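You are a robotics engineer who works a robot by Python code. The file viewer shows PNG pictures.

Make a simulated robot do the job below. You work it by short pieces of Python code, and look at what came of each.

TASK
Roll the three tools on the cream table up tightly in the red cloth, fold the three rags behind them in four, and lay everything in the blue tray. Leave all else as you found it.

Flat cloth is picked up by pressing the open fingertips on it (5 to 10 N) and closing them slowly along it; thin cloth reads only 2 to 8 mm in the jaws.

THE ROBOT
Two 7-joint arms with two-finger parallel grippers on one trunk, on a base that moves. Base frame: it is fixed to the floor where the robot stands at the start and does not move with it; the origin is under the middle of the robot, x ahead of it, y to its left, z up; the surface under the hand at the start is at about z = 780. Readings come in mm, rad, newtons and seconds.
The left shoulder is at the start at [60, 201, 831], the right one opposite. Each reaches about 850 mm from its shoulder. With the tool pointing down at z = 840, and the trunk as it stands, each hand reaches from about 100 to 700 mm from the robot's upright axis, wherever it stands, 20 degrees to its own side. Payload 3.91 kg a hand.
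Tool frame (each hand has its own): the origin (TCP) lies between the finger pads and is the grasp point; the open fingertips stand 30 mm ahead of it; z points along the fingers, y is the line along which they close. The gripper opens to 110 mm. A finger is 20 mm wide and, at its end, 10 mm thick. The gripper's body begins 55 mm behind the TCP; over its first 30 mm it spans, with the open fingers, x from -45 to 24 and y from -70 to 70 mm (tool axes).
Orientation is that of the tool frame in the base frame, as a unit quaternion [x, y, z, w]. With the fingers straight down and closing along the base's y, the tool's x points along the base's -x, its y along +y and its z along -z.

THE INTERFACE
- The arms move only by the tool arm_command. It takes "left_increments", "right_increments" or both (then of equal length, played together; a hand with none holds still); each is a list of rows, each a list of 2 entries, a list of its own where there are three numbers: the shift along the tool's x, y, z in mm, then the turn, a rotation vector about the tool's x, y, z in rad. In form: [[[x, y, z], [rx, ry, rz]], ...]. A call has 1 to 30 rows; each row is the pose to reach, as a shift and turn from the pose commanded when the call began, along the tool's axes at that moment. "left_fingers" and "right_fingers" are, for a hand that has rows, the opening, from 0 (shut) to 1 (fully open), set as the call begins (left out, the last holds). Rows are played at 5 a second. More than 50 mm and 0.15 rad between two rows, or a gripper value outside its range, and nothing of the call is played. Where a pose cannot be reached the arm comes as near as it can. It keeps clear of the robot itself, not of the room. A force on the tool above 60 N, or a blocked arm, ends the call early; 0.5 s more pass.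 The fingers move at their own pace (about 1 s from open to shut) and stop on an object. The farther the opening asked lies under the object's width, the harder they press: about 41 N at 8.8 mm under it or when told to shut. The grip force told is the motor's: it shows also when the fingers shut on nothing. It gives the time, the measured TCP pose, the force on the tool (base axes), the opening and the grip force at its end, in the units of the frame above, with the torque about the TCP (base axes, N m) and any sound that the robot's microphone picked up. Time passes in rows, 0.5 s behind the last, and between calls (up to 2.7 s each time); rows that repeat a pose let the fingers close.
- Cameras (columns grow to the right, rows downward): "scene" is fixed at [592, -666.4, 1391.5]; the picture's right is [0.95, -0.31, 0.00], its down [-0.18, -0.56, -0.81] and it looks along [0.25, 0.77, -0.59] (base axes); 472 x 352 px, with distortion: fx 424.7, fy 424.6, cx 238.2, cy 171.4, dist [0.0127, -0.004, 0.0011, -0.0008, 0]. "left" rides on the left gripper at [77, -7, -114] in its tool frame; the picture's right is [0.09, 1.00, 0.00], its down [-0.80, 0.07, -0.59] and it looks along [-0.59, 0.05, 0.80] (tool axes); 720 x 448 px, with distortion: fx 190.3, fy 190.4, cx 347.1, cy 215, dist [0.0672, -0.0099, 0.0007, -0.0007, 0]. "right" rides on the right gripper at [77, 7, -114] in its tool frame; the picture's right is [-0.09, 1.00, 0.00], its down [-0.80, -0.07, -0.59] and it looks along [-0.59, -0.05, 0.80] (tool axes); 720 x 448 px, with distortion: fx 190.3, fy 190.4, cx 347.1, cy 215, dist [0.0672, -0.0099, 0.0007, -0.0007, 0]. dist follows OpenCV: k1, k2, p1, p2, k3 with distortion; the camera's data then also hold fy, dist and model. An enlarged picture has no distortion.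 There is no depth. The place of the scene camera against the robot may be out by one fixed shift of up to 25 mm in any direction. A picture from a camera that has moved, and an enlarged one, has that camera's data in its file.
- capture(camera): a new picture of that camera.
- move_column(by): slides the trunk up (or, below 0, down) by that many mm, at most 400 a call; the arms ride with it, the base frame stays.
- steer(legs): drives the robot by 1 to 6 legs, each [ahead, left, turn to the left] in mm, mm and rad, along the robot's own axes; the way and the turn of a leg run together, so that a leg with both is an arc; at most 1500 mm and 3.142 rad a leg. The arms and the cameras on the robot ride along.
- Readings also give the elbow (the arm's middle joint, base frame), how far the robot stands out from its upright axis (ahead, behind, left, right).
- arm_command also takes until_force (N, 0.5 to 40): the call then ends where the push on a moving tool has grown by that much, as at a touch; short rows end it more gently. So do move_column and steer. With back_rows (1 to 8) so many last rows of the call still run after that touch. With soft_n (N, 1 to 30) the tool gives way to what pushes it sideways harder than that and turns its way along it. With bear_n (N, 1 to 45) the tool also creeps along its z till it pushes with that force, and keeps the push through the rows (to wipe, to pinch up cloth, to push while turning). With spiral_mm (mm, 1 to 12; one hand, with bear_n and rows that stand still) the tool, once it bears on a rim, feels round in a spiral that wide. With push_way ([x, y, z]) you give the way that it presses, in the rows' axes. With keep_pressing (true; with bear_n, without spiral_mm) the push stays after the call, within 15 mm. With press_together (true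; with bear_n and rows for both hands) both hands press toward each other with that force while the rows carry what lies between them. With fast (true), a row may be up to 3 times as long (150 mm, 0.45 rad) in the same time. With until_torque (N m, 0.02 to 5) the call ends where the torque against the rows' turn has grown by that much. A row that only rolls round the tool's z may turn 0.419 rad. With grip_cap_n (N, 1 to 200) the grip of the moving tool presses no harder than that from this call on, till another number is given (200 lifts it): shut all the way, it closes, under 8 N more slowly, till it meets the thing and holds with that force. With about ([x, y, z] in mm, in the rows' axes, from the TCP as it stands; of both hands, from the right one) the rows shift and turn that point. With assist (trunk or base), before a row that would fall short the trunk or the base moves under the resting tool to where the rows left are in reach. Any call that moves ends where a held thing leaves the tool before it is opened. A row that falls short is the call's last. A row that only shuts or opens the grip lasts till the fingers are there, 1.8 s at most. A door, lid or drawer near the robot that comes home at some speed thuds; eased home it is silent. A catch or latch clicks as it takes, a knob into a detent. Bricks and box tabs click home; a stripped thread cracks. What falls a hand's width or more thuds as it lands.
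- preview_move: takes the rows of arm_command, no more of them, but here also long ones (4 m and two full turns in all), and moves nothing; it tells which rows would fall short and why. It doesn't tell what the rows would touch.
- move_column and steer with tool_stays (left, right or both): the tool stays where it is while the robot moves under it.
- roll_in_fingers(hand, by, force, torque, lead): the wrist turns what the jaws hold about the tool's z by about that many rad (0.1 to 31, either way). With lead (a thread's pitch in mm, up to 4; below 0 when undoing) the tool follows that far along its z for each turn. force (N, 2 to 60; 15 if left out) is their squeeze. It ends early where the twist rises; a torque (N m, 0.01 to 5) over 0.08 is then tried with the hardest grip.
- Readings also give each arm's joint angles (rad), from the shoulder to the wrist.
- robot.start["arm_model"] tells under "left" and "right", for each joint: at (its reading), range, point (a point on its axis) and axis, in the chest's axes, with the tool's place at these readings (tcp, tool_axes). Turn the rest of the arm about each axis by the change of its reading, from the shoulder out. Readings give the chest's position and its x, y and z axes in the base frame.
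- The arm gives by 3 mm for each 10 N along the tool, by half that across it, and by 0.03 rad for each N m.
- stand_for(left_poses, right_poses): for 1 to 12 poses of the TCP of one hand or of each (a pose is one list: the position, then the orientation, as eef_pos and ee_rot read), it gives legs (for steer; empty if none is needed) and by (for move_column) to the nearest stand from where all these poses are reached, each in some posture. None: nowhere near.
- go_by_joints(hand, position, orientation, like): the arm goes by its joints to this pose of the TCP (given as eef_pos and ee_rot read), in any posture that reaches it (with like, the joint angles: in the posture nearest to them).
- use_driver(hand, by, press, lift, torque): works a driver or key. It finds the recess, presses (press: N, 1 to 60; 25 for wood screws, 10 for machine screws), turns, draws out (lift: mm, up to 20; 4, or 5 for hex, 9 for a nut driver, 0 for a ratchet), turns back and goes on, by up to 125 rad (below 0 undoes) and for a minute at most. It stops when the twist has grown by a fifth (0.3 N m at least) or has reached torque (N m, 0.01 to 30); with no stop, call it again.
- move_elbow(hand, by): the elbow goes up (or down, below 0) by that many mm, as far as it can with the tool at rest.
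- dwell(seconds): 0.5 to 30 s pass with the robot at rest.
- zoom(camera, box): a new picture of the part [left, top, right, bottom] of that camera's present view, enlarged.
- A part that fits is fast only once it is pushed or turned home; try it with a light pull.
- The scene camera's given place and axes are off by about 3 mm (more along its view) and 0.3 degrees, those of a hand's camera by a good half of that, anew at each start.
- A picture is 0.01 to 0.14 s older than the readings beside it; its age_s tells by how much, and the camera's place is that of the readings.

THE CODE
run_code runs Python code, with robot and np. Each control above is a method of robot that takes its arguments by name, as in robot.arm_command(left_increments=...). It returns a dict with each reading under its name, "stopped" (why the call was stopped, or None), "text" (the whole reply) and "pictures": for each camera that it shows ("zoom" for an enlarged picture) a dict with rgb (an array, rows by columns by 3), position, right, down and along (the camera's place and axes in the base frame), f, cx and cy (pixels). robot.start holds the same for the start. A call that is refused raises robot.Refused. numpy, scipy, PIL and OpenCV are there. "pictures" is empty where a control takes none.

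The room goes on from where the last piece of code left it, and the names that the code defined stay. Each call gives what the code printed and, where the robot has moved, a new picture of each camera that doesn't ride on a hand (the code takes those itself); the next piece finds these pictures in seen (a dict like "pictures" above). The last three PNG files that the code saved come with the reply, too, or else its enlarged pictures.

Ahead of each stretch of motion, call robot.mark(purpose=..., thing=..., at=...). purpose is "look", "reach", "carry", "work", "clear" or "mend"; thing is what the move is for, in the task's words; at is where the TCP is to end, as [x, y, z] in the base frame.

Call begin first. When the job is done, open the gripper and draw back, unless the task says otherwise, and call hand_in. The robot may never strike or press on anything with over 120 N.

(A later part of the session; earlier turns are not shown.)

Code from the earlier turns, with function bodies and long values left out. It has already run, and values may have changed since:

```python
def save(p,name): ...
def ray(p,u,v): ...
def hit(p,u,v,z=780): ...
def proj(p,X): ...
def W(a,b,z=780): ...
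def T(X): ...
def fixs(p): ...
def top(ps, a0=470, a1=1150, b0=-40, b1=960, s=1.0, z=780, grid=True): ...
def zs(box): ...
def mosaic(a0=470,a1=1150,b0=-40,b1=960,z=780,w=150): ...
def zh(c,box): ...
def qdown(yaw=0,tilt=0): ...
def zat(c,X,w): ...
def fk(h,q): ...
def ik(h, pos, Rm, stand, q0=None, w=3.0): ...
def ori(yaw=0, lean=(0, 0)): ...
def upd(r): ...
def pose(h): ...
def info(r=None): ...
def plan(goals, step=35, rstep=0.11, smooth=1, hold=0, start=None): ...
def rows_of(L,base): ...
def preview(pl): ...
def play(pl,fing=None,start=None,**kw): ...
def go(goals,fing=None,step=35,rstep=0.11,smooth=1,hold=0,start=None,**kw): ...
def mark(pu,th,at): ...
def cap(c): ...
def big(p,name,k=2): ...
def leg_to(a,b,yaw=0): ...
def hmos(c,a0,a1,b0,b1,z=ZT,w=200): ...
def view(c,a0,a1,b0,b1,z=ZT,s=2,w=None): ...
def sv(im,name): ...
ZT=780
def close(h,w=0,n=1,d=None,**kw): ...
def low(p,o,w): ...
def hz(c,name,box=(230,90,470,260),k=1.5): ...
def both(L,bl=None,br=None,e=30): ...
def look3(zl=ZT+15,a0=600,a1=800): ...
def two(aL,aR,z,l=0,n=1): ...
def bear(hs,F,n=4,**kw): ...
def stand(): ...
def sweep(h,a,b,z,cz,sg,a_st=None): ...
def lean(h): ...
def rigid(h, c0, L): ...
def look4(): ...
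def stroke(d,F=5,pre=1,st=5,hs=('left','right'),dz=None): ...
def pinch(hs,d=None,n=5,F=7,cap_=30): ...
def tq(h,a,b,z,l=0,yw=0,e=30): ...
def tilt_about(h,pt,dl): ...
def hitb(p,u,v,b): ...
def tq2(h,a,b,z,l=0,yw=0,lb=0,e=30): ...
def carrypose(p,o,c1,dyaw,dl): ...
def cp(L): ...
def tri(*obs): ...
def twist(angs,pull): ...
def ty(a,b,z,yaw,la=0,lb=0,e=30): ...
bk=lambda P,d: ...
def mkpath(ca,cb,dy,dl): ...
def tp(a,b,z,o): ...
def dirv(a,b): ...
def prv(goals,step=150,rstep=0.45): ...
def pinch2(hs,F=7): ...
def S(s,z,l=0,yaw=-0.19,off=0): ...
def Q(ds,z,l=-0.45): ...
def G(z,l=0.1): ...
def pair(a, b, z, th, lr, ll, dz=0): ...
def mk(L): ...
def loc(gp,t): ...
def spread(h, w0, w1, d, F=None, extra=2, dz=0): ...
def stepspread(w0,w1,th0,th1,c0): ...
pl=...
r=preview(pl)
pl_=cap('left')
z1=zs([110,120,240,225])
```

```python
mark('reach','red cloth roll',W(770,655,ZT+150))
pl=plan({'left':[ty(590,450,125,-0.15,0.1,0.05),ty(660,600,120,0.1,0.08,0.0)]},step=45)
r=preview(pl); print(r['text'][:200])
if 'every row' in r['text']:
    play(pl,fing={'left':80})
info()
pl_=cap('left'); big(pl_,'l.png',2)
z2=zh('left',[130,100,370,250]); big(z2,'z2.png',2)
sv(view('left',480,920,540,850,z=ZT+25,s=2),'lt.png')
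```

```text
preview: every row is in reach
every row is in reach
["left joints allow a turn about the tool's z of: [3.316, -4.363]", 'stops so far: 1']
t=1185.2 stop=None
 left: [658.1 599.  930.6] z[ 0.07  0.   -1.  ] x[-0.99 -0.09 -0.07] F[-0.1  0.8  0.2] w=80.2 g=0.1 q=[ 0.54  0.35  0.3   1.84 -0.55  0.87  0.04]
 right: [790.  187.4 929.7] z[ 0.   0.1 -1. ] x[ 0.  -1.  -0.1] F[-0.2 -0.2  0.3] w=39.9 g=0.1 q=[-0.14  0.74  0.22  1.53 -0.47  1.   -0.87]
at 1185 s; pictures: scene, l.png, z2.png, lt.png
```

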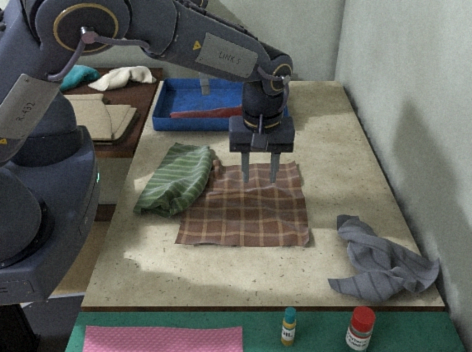

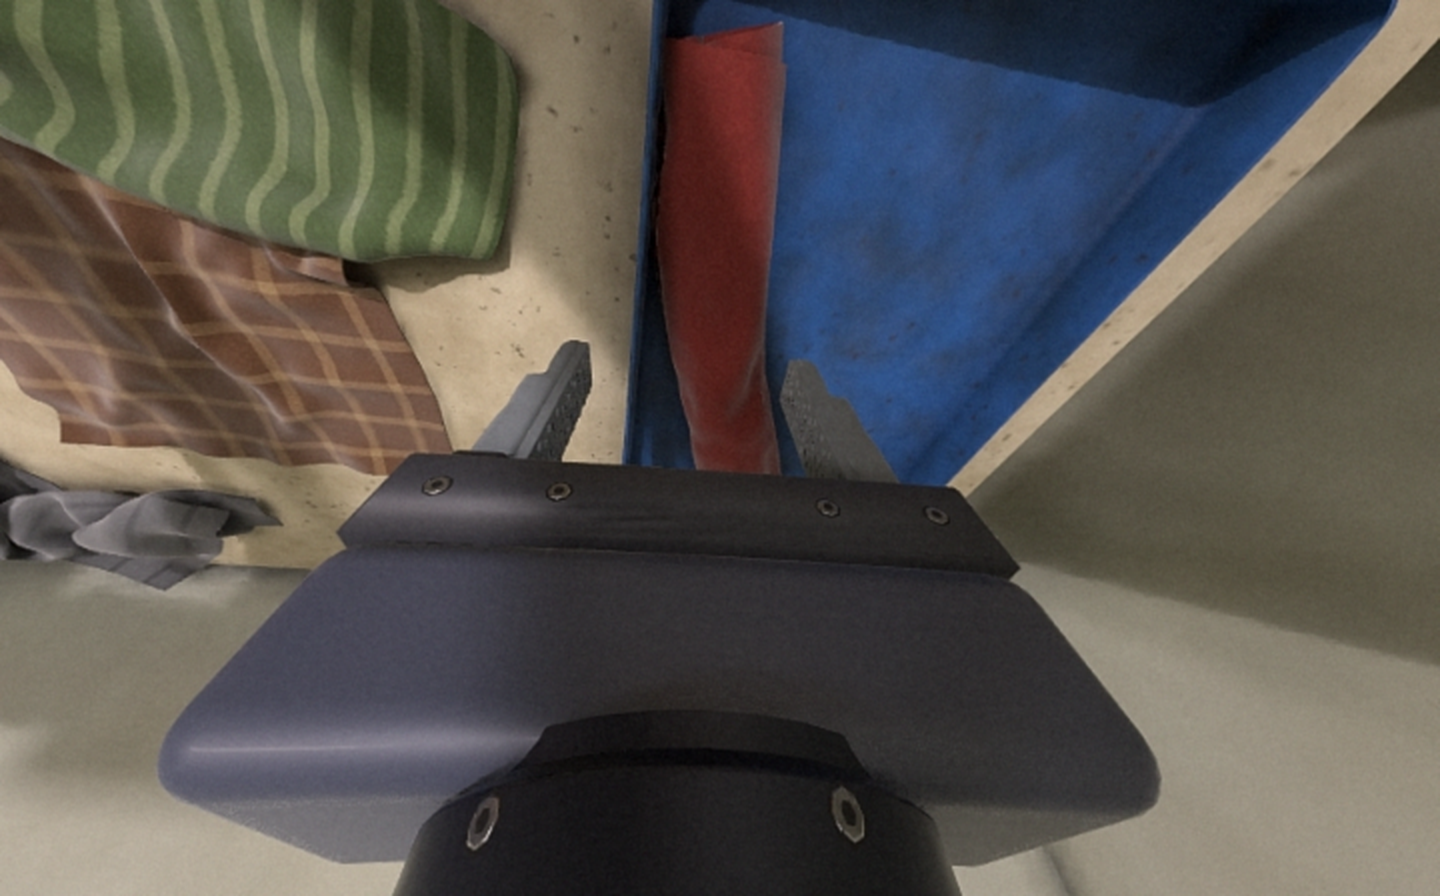

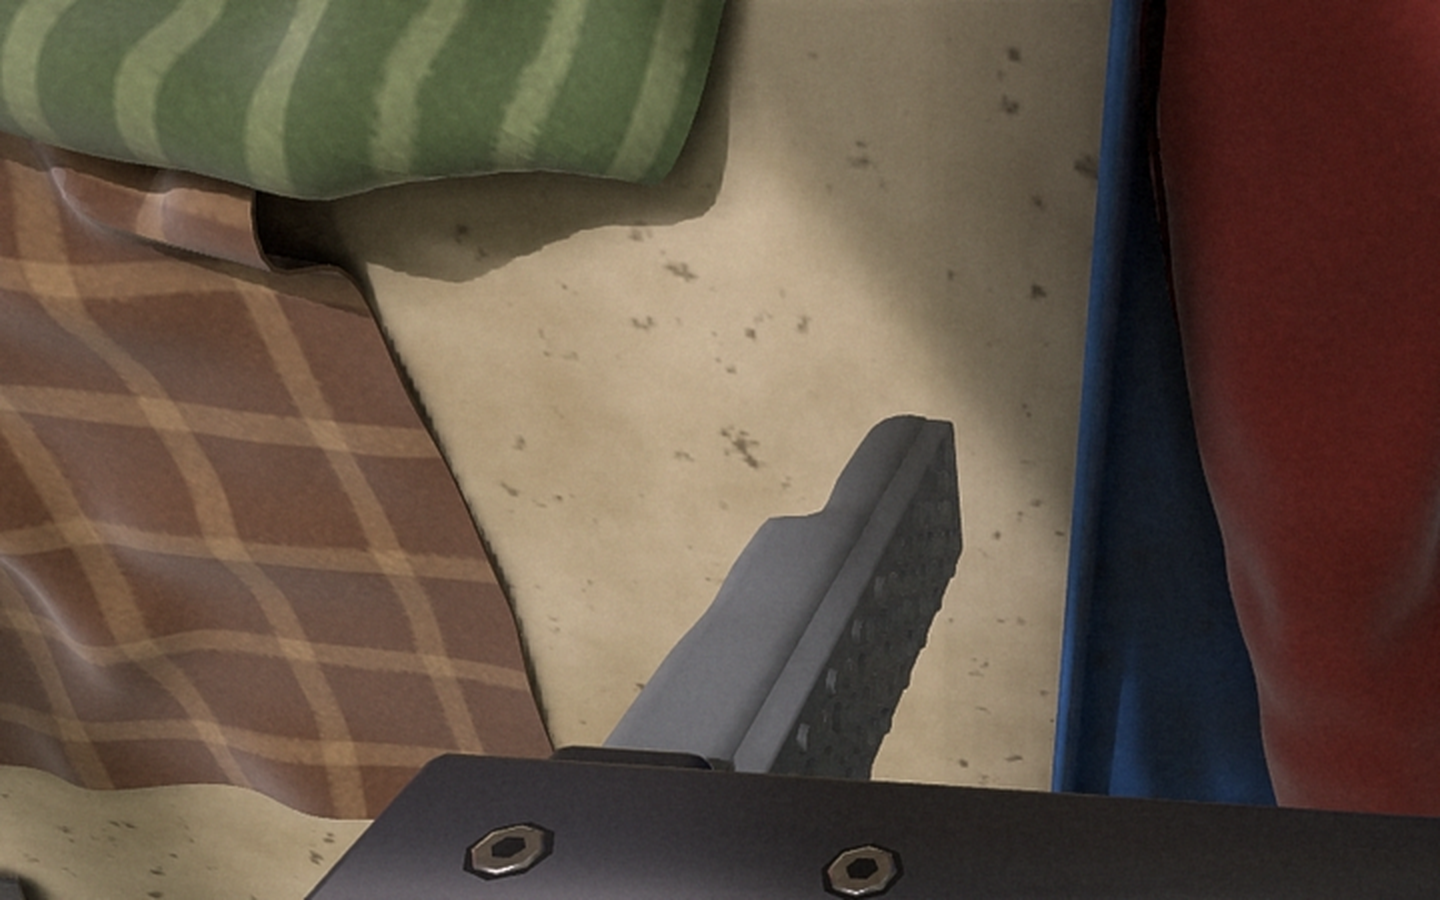

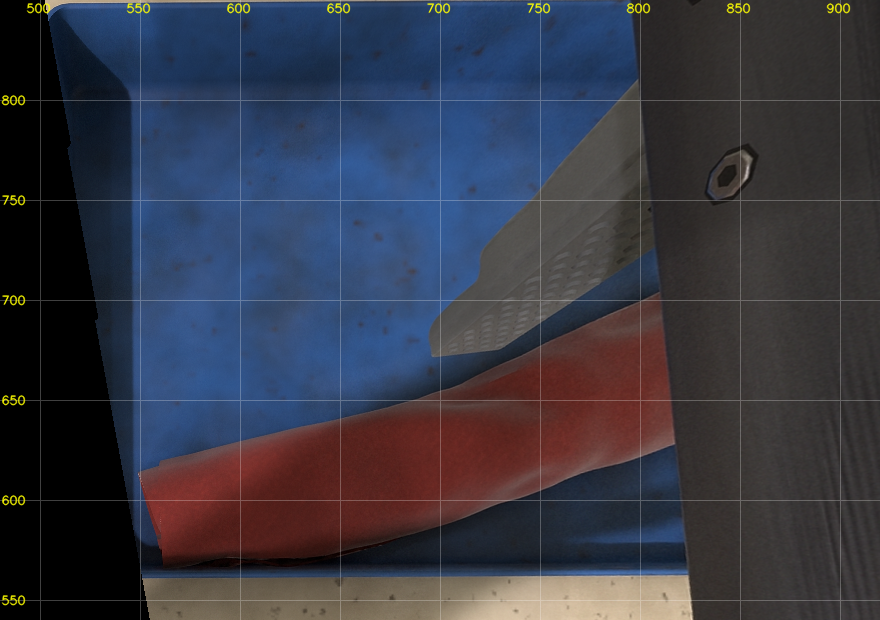

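```python
pl=plan({'left':[ty(765,647,95,0.3,0.08,0.0),ty(772,650,62,0.32,0.08,0.0)]},step=40)
r=preview(pl); print(r['text'][:200])
if 'every row' in r['text']:
    play(pl,fing={'left':88})
info()
pl_=cap('left'); big(pl_,'l.png',2)
sv(view('left',620,920,540,780,z=ZT+25,s=3),'lt.png')
z1=zs([140,55,290,150]); big(z1,'z1.png',2)
```

```text
preview: every row is in reach
every row is in reach
["left joints allow a turn about the tool's z of: [3.491, -3.665]", 'stops so far: 1']
t=1186.7 stop=None
 left: [769.9 650.3 872.1] z[ 0.08 -0.   -1.  ] x[-0.94 -0.32 -0.08] F[-0.3  0.9  0.2] w=88.2 g=0.0 q=[ 0.46  0.73  0.21  1.36 -0.55  0.94  0.18]
 right: [789.9 187.5 929.8] z[ 0.   0.1 -1. ] x[ 0.  -1.  -0.1] F[-0.2 -0.4  0.5] w=39.9 g=0.0 q=[-0.14  0.74  0.22  1.53 -0.47  1.   -0.87]
at 1187 s; pictures: scene, l.png, lt.png, z1.png
```

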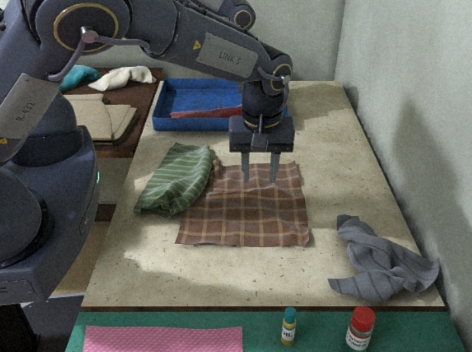

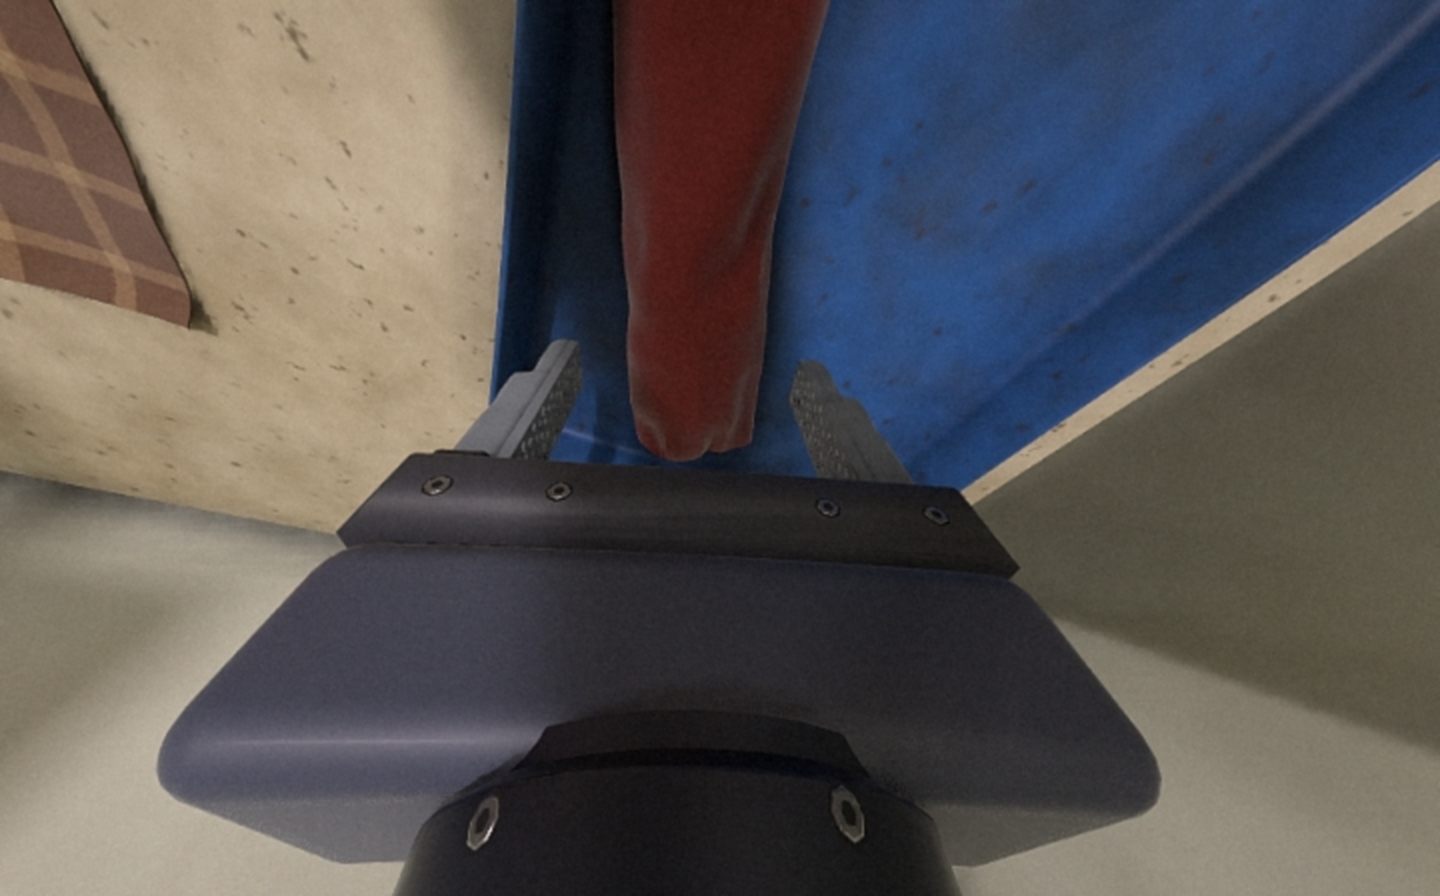

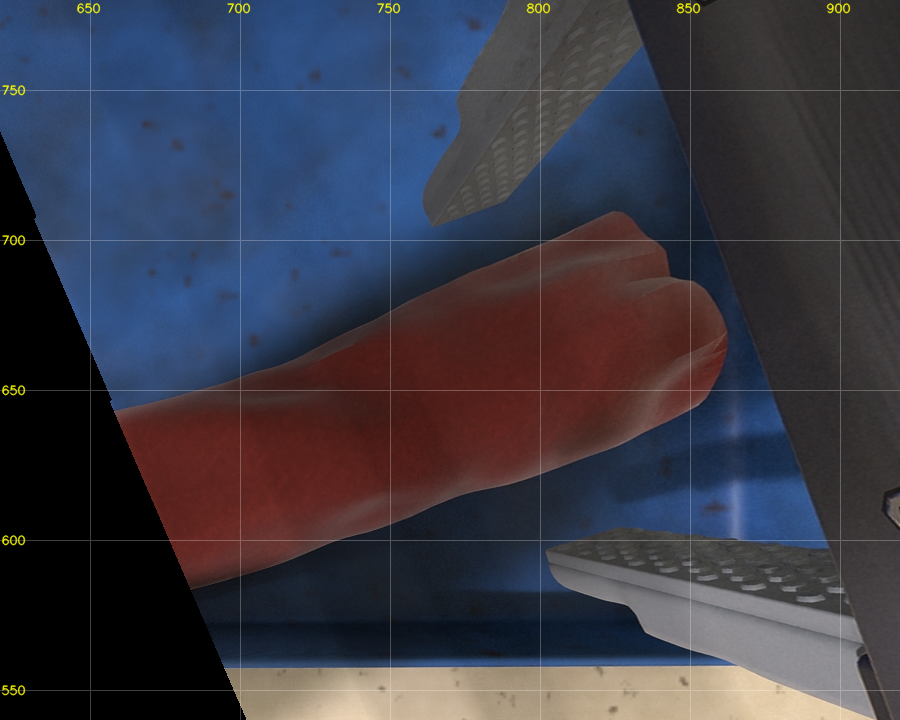

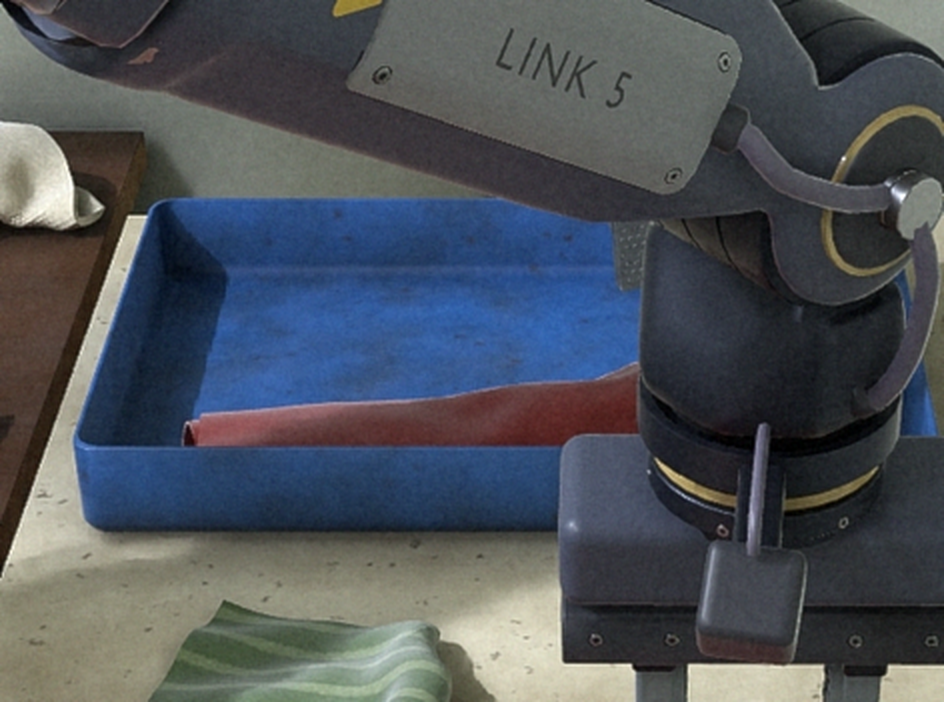

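```python
mark('mend','red cloth roll',W(797,662,ZT+39))
pl=plan({'left':[ty(776,715,60,0.33,0.06,0.0)+(3,),ty(779,718,30,0.33,0.04,0.0)+(2,),ty(780,716,10,0.33,0.03,0.0)+(2,)]})
r=preview(pl); print(r['text'][:200])
if 'every row' in r['text']:
    play(pl,fing={'left':0})
    r=go({'left':[ty(790,690,10,0.22,0.03,0)+(3,),ty(796,663,10,0.08,0.03,0)+(4,)]},until_force=6)
info()
pl_=cap('left'); big(pl_,'l.png',2)
sv(view('left',620,920,540,780,z=ZT+25,s=3),'lt.png')
z1=zs([140,55,290,150]); big(z1,'z1.png',2)
```

```text
preview: every row is in reach
every row is in reach
["left joints allow a turn about the tool's z of: [3.142, -3.665]", 'stops so far: 1']
["left joints allow a turn about the tool's z of: [3.142, -3.84]", 'stops so far: 1']
t=1192.0 stop=None
 left: [795.  663.2 820.2] z[ 0.03 -0.   -1.  ] x[-1.   -0.08 -0.03] F[ 0.1  0.6 -0.2] w=0.0 g=5.6 q=[ 0.48  0.92  0.24  1.17 -0.61  0.99 -0.08]
 right: [790.  187.5 929.7] z[ 0.   0.1 -1. ] x[ 0.  -1.  -0.1] F[-0.4 -0.2  0.2] w=39.9 g=0.0 q=[-0.14  0.74  0.22  1.53 -0.47  1.   -0.87]
at 1192 s; pictures: scene, l.png, lt.png, z1.png
```

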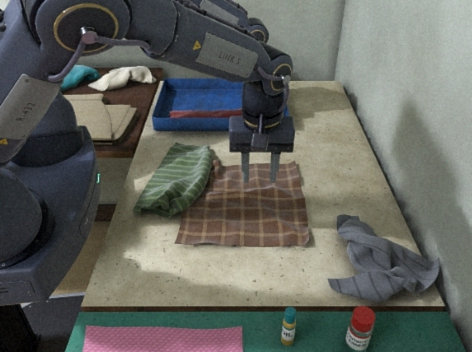

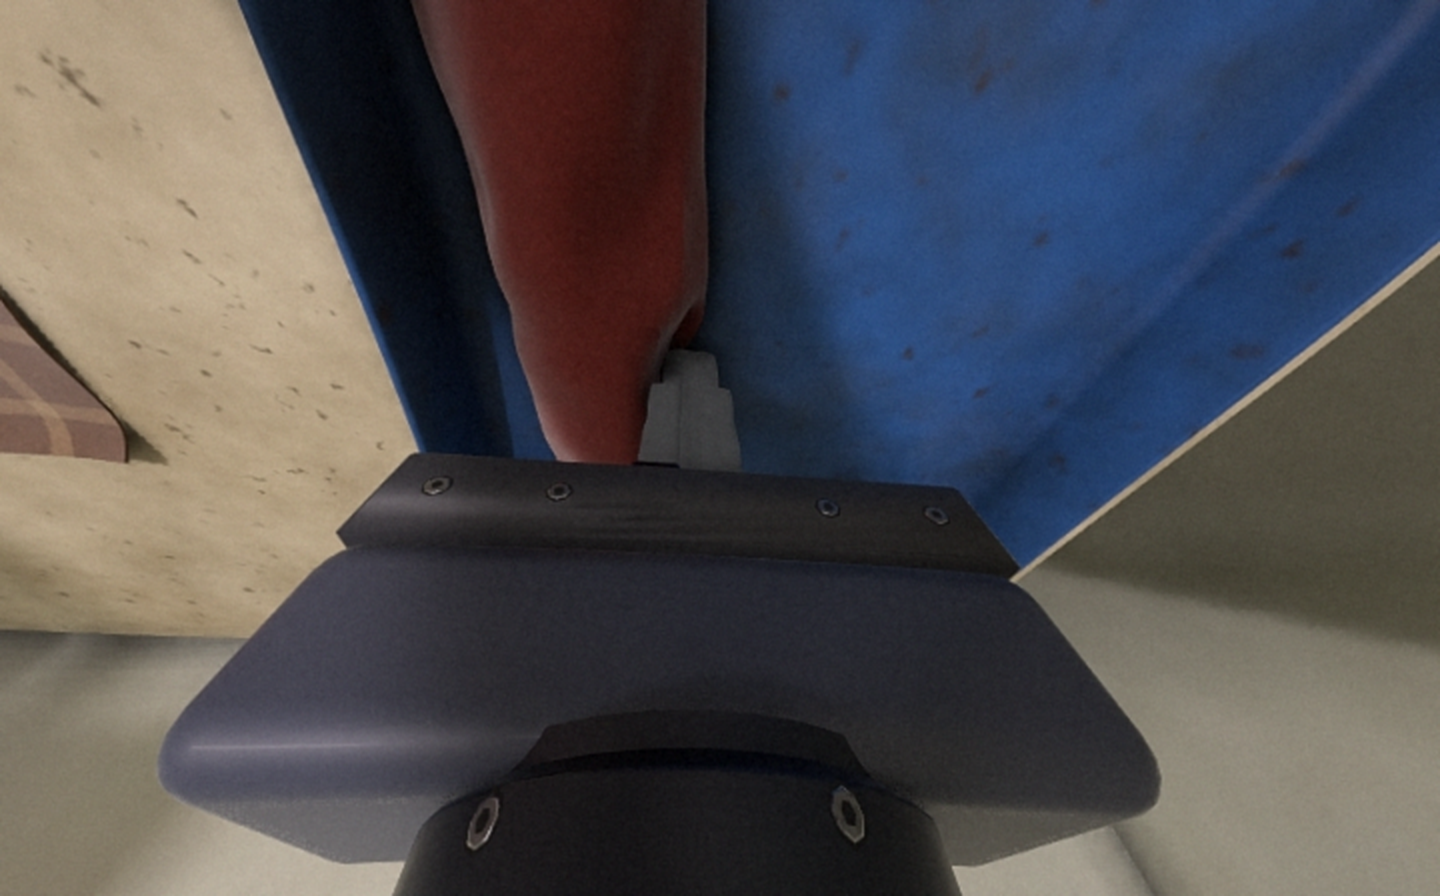

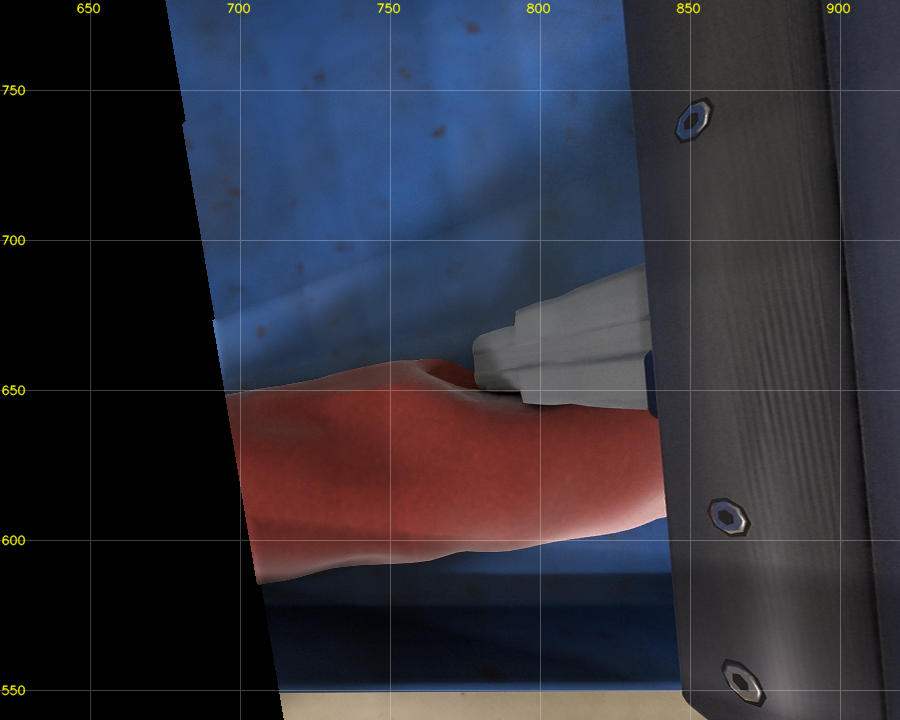

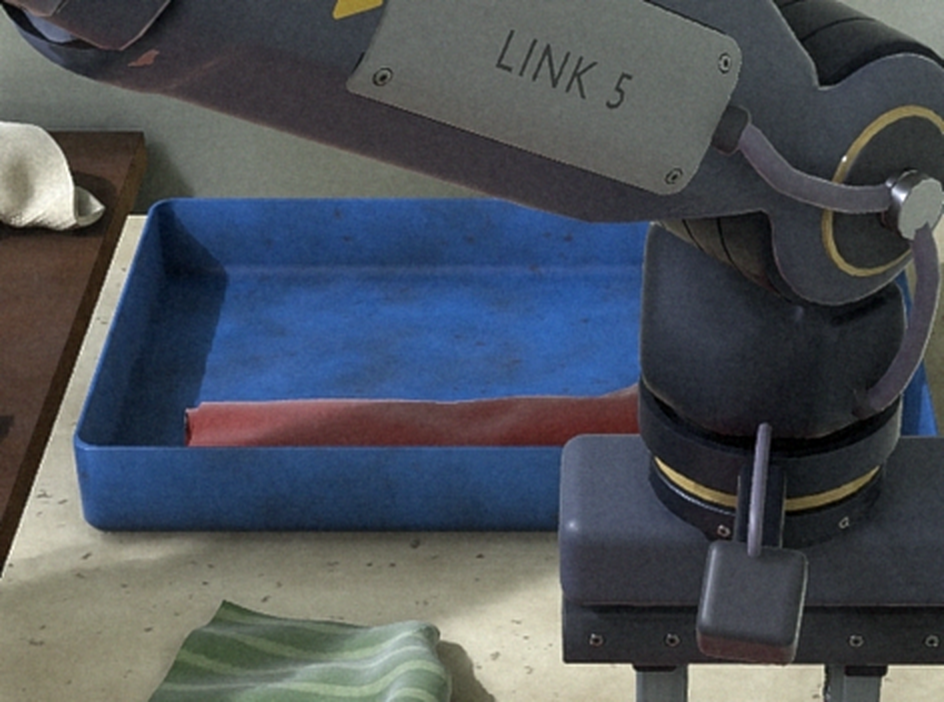

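```python
r=go({'left':[ty(790,676,11,0.05,0.03,0)+(2,),ty(762,678,11,0.05,0.03,0)+(2,)]})
r=go({'left':[ty(764,646,10,0.02,0.03,0)+(5,)]},until_force=4)
info()
sv(view('left',620,920,540,780,z=ZT+25,s=3),'lt0.png')
mark('clear','red cloth roll',W(760,670,ZT+120))
pl=plan({'left':[ty(762,664,12,0.02,0.03,0)+(1,),ty(755,672,70,-0.05,0.03,0)+(2,),ty(700,640,110,-0.6,0.03,-0.2),ty(625,570,85,-1.5,0.0,-0.55)]},step=40,rstep=0.13)
r=preview(pl); print(r['text'][:300])
```

```text
["left joints allow a turn about the tool's z of: [3.142, -4.014]", 'stops so far: 1']
["left joints allow a turn about the tool's z of: [3.142, -4.014]", 'stops so far: 1']
t=1195.7 stop=None
 left: [762.6 645.8 820.1] z[ 0.03 -0.   -1.  ] x[-1.   -0.02 -0.03] F[0.3 0.5 0.3] w=0.0 g=6.6 q=[ 0.49  0.83  0.22  1.36 -0.62  0.9  -0.08]
 right: [790.  187.5 929.7] z[ 0.   0.1 -1. ] x[ 0.  -1.  -0.1] F[-0.3 -0.2  0.4] w=39.9 g=0.2 q=[-0.14  0.74  0.22  1.53 -0.47  1.   -0.87]
preview: every row is in reach
every row is in reach
at 1197 s; pictures: scene, lt0.png
```

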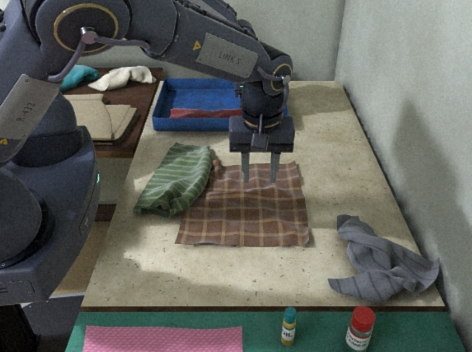

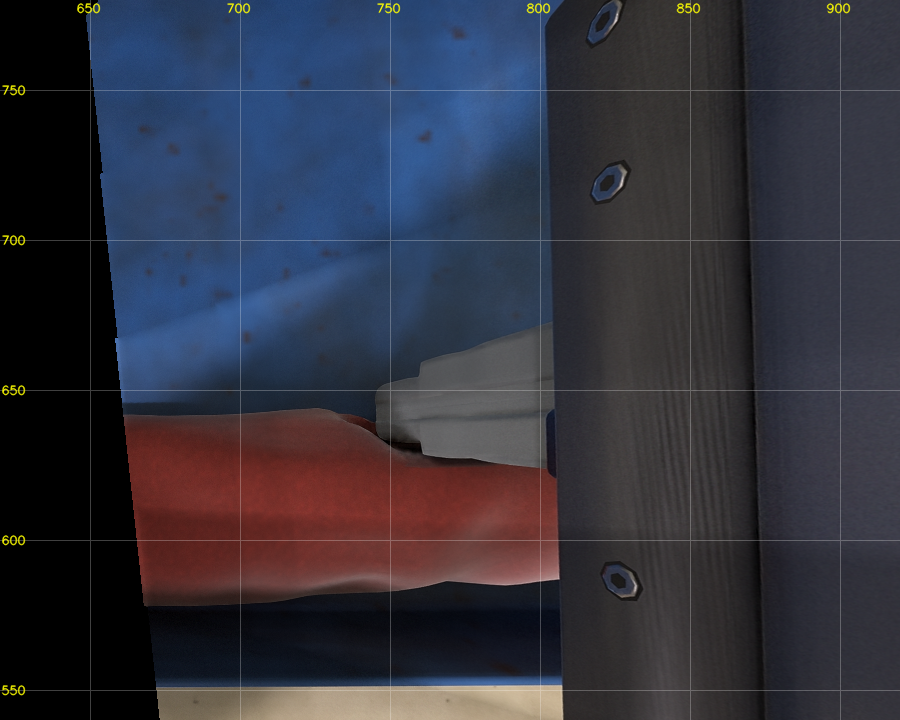

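```python
mark('mend','red cloth roll',W(764,637,ZT+40))
r=go({'left':[ty(764,637,10,0.02,0.03,0)+(2,)]},until_force=3)
mark('reach','green rag',W(625,560,ZT+80))
pl=plan({'left':[ty(762,660,12,0.02,0.03,0)+(2,),ty(755,668,70,-0.05,0.03,0)+(2,)]})
play(pl)
pl=plan({'left':[ty(700,630,95,-0.6,0.03,-0.2),ty(628,548,58,-1.5,0.0,-0.55)]},step=40,rstep=0.13)
r=preview(pl); print(r['text'][:300])
if 'every row' in r['text']:
    play(pl,fing={'left':100})
info()
pl_=cap('left'); big(pl_,'l.png',2)
z2=zh('left',[240,110,460,248]); big(z2,'z2.png',2)
z1=zs([140,55,290,150]); big(z1,'z1.png',2)
```

```text
["left joints allow a turn about the tool's z of: [3.142, -4.014]", 'stops so far: 1']
["left joints allow a turn about the tool's z of: [2.967, -4.189]", 'stops so far: 1']
preview: every row is in reach
every row is in reach
["left joints allow a turn about the tool's z of: [1.745, -5.934]", 'stops so far: 1']
t=1202.8 stop=None
 left: [629.1 563.2 864.8] z[ 0.   -0.52 -0.85] x[-0.07  0.85 -0.52] F[ 0.3 -0.2 -0.2] w=100.0 g=0.1 q=[ 1.13  0.71  0.83  1.77 -0.4   1.03 -1.76]
 right: [789.9 187.7 929.8] z[-0.   0.1 -1. ] x[ 0.  -1.  -0.1] F[-0.2 -0.4  0.4] w=39.9 g=0.1 q=[-0.14  0.74  0.22  1.53 -0.47  1.   -0.87]
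at 1203 s; pictures: scene, l.png, z2.png, z1.png
```

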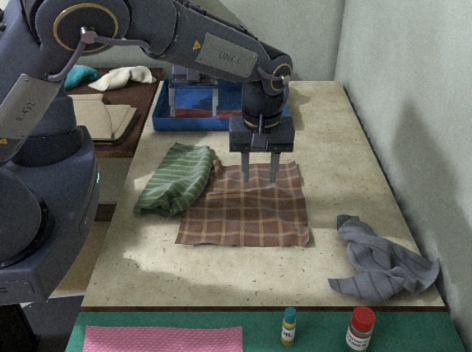

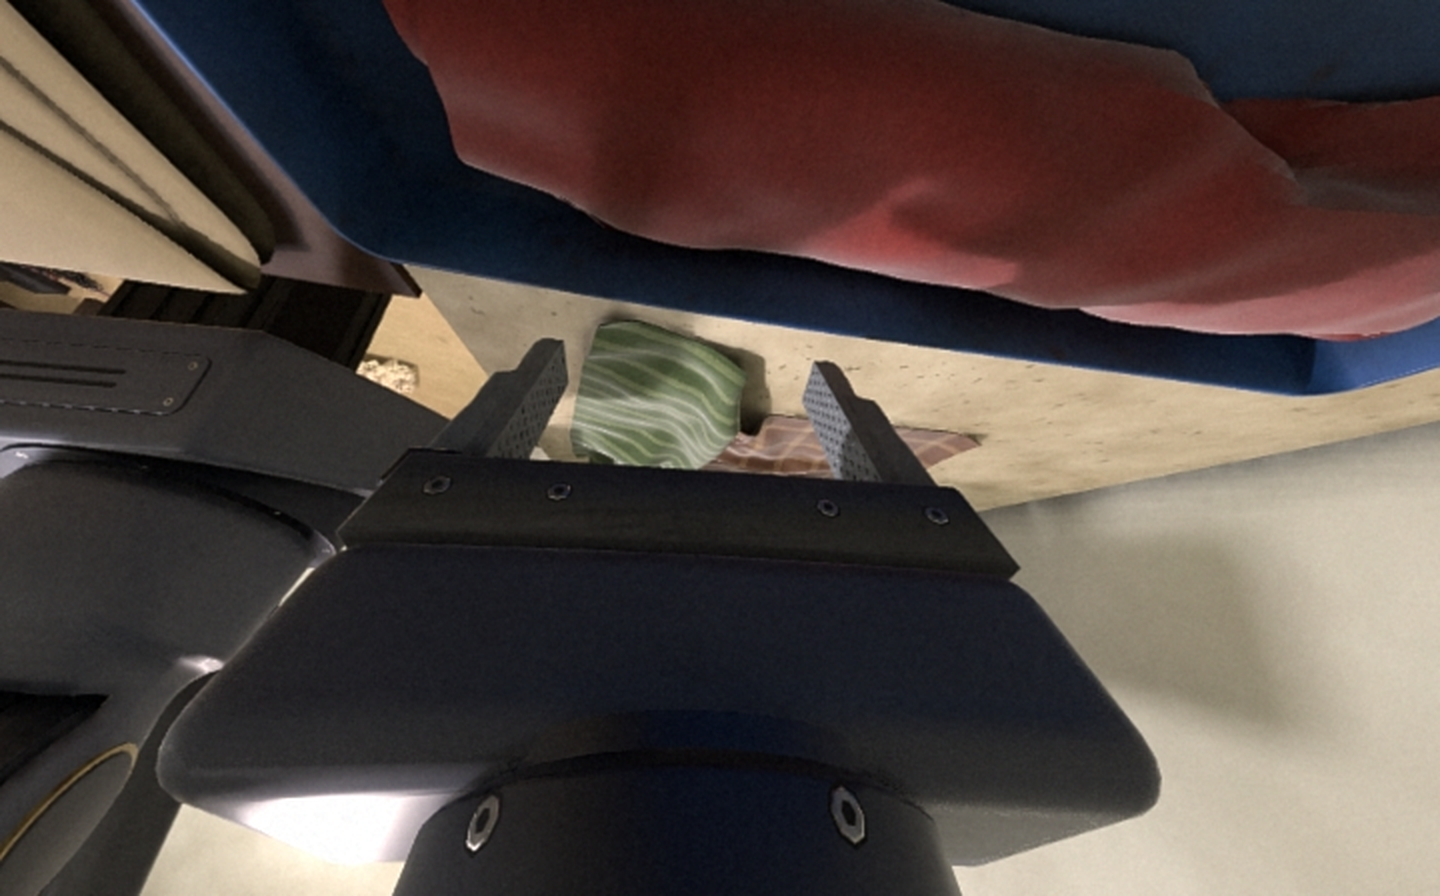

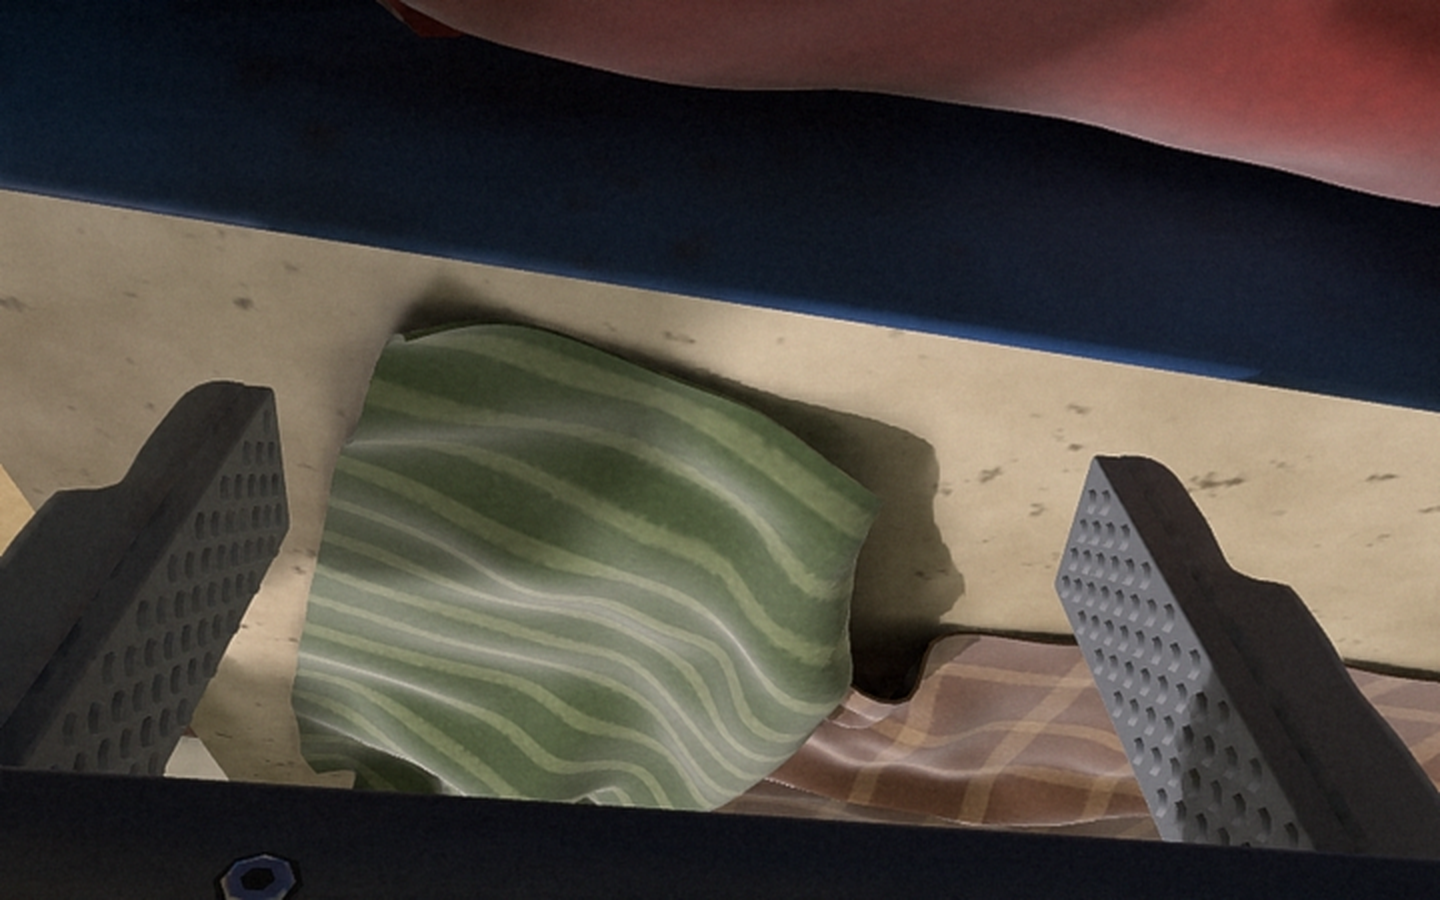

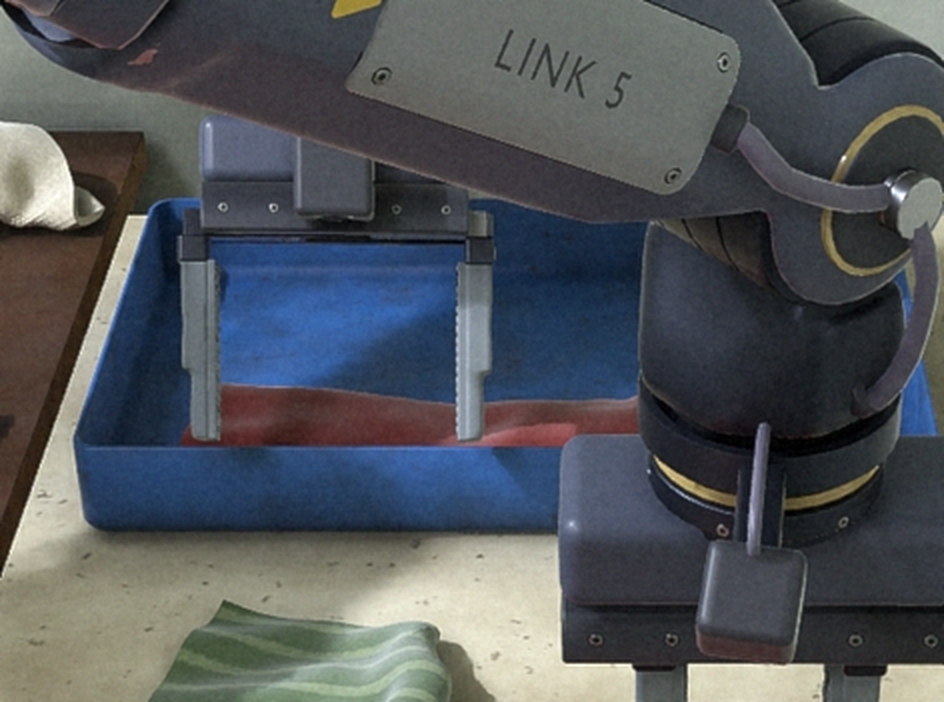

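```python
sv(view('left',500,900,540,720,z=ZT+25,s=3),'lt.png')
z1=zs([150,90,240,135]); big(z1,'z1.png',3)
sv(view('scene',500,900,540,760,z=ZT+30,s=3),'top.png')
```

```text
at 1203 s; pictures: lt.png, z1.png, top.png
```

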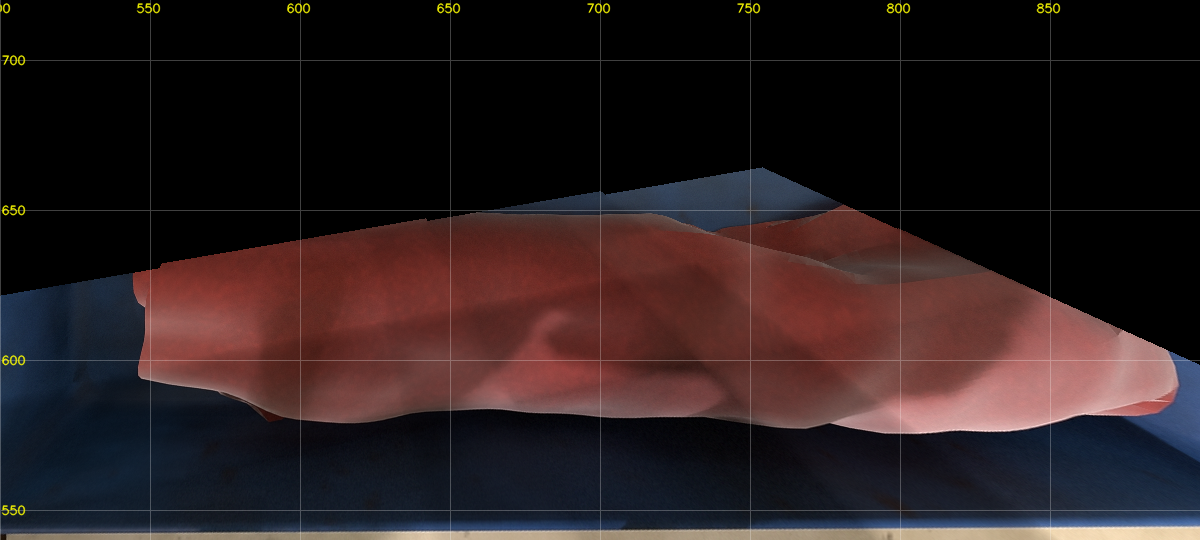

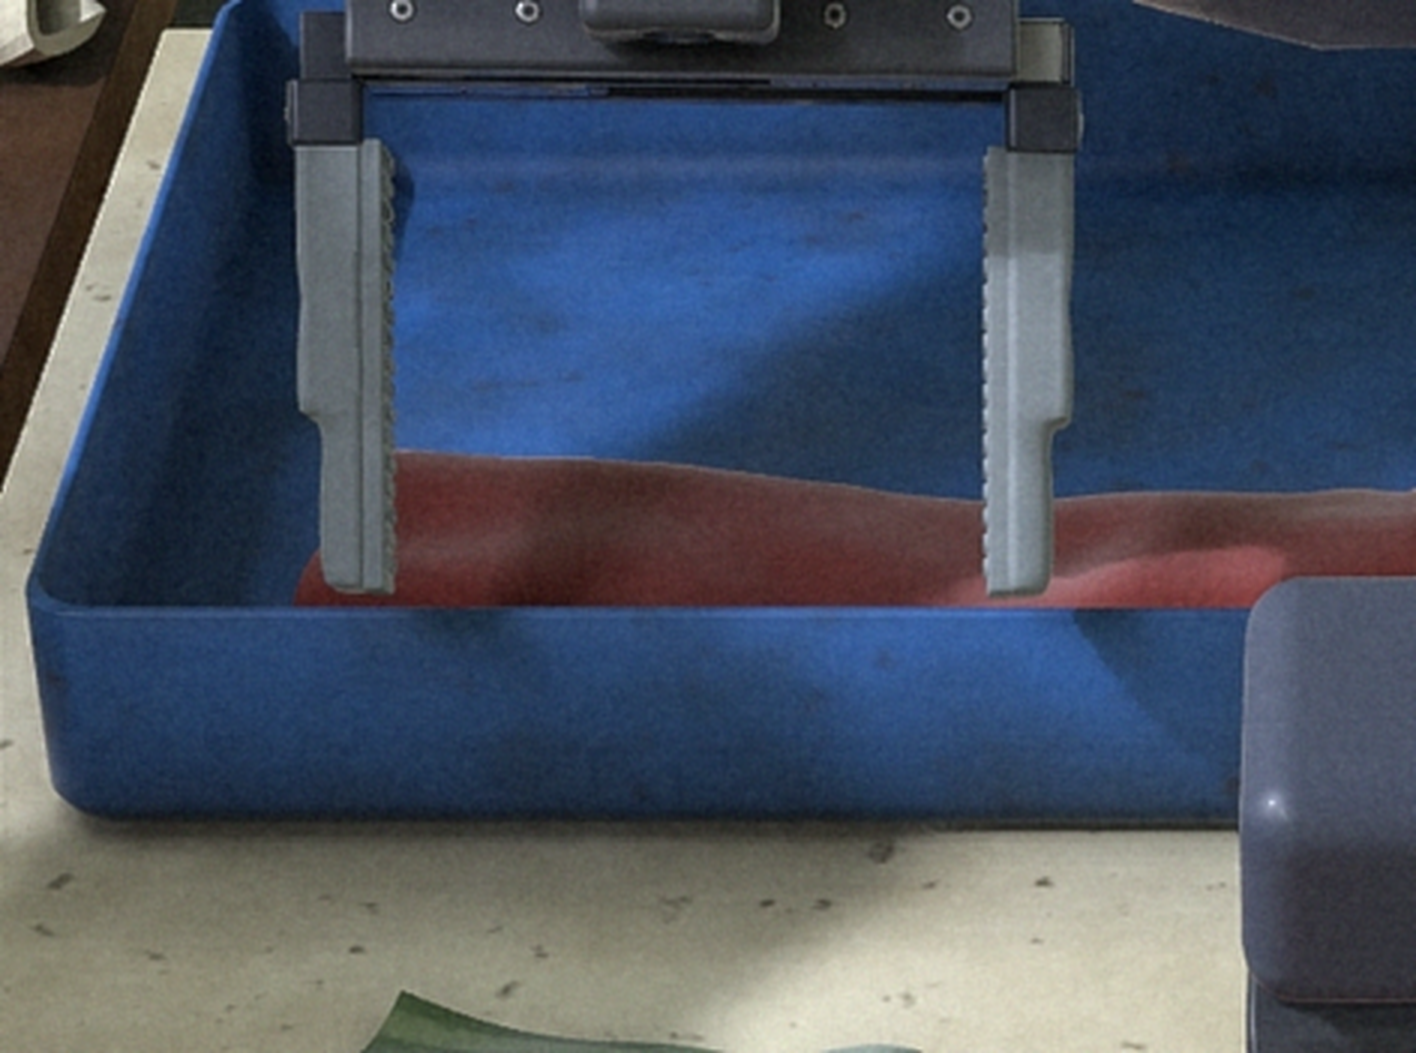

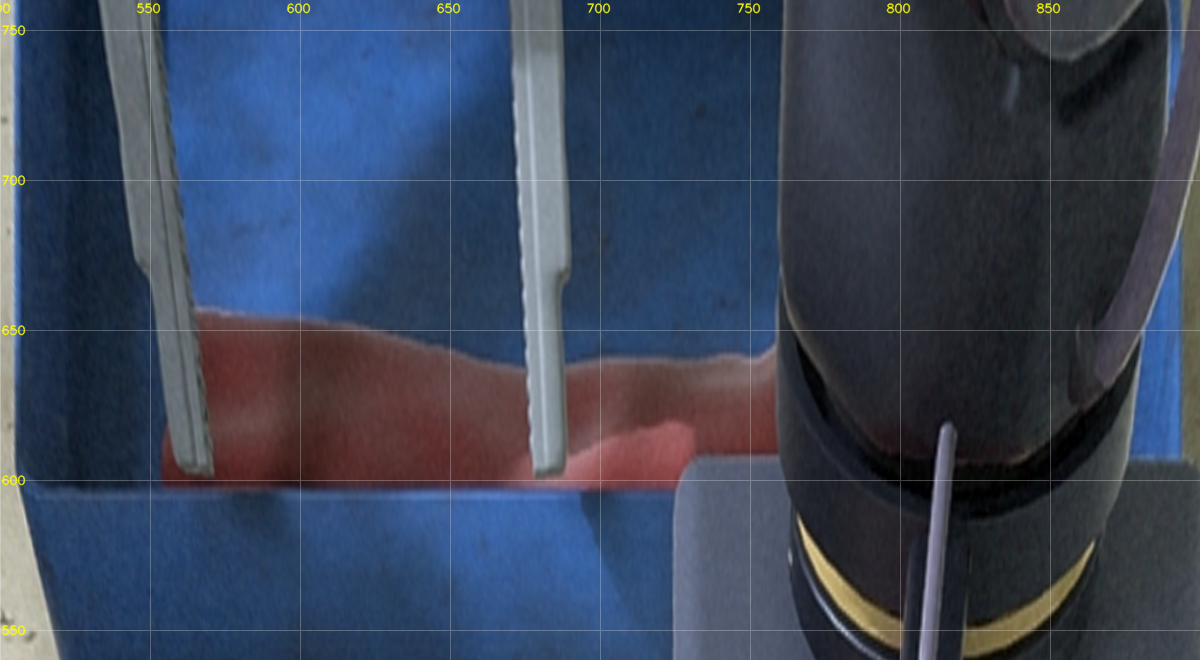

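```python
mark('look','red cloth roll',W(700,560,ZT+150))
pl=plan({'left':[ty(695,555,120,-1.57,0.0,-0.05)]},step=40,rstep=0.13)
r=preview(pl); print(r['text'][:300])
if 'every row' in r['text']:
    play(pl)
info()
pl_=cap('left'); big(pl_,'l.png',2)
sv(view('left',500,900,540,720,z=ZT+22,s=3.4),'lt.png')
```

```text
preview: every row is in reach
every row is in reach
["left joints allow a turn about the tool's z of: [1.92, -5.76]", 'stops so far: 1']
t=1204.4 stop=None
 left: [694.5 556.2 930.1] z[-0.   -0.05 -1.  ] x[-0.    1.   -0.05] F[ 0.4 -0.2  0.1] w=100.0 g=0.1 q=[ 0.68  0.55  0.7   1.71 -0.73  1.11 -1.37]
 right: [790.1 187.4 929.7] z[ 0.   0.1 -1. ] x[ 0.  -1.  -0.1] F[-0.4 -0.   0.2] w=39.9 g=0.0 q=[-0.14  0.74  0.22  1.53 -0.47  1.   -0.87]
at 1204 s; pictures: scene, l.png, lt.png
```

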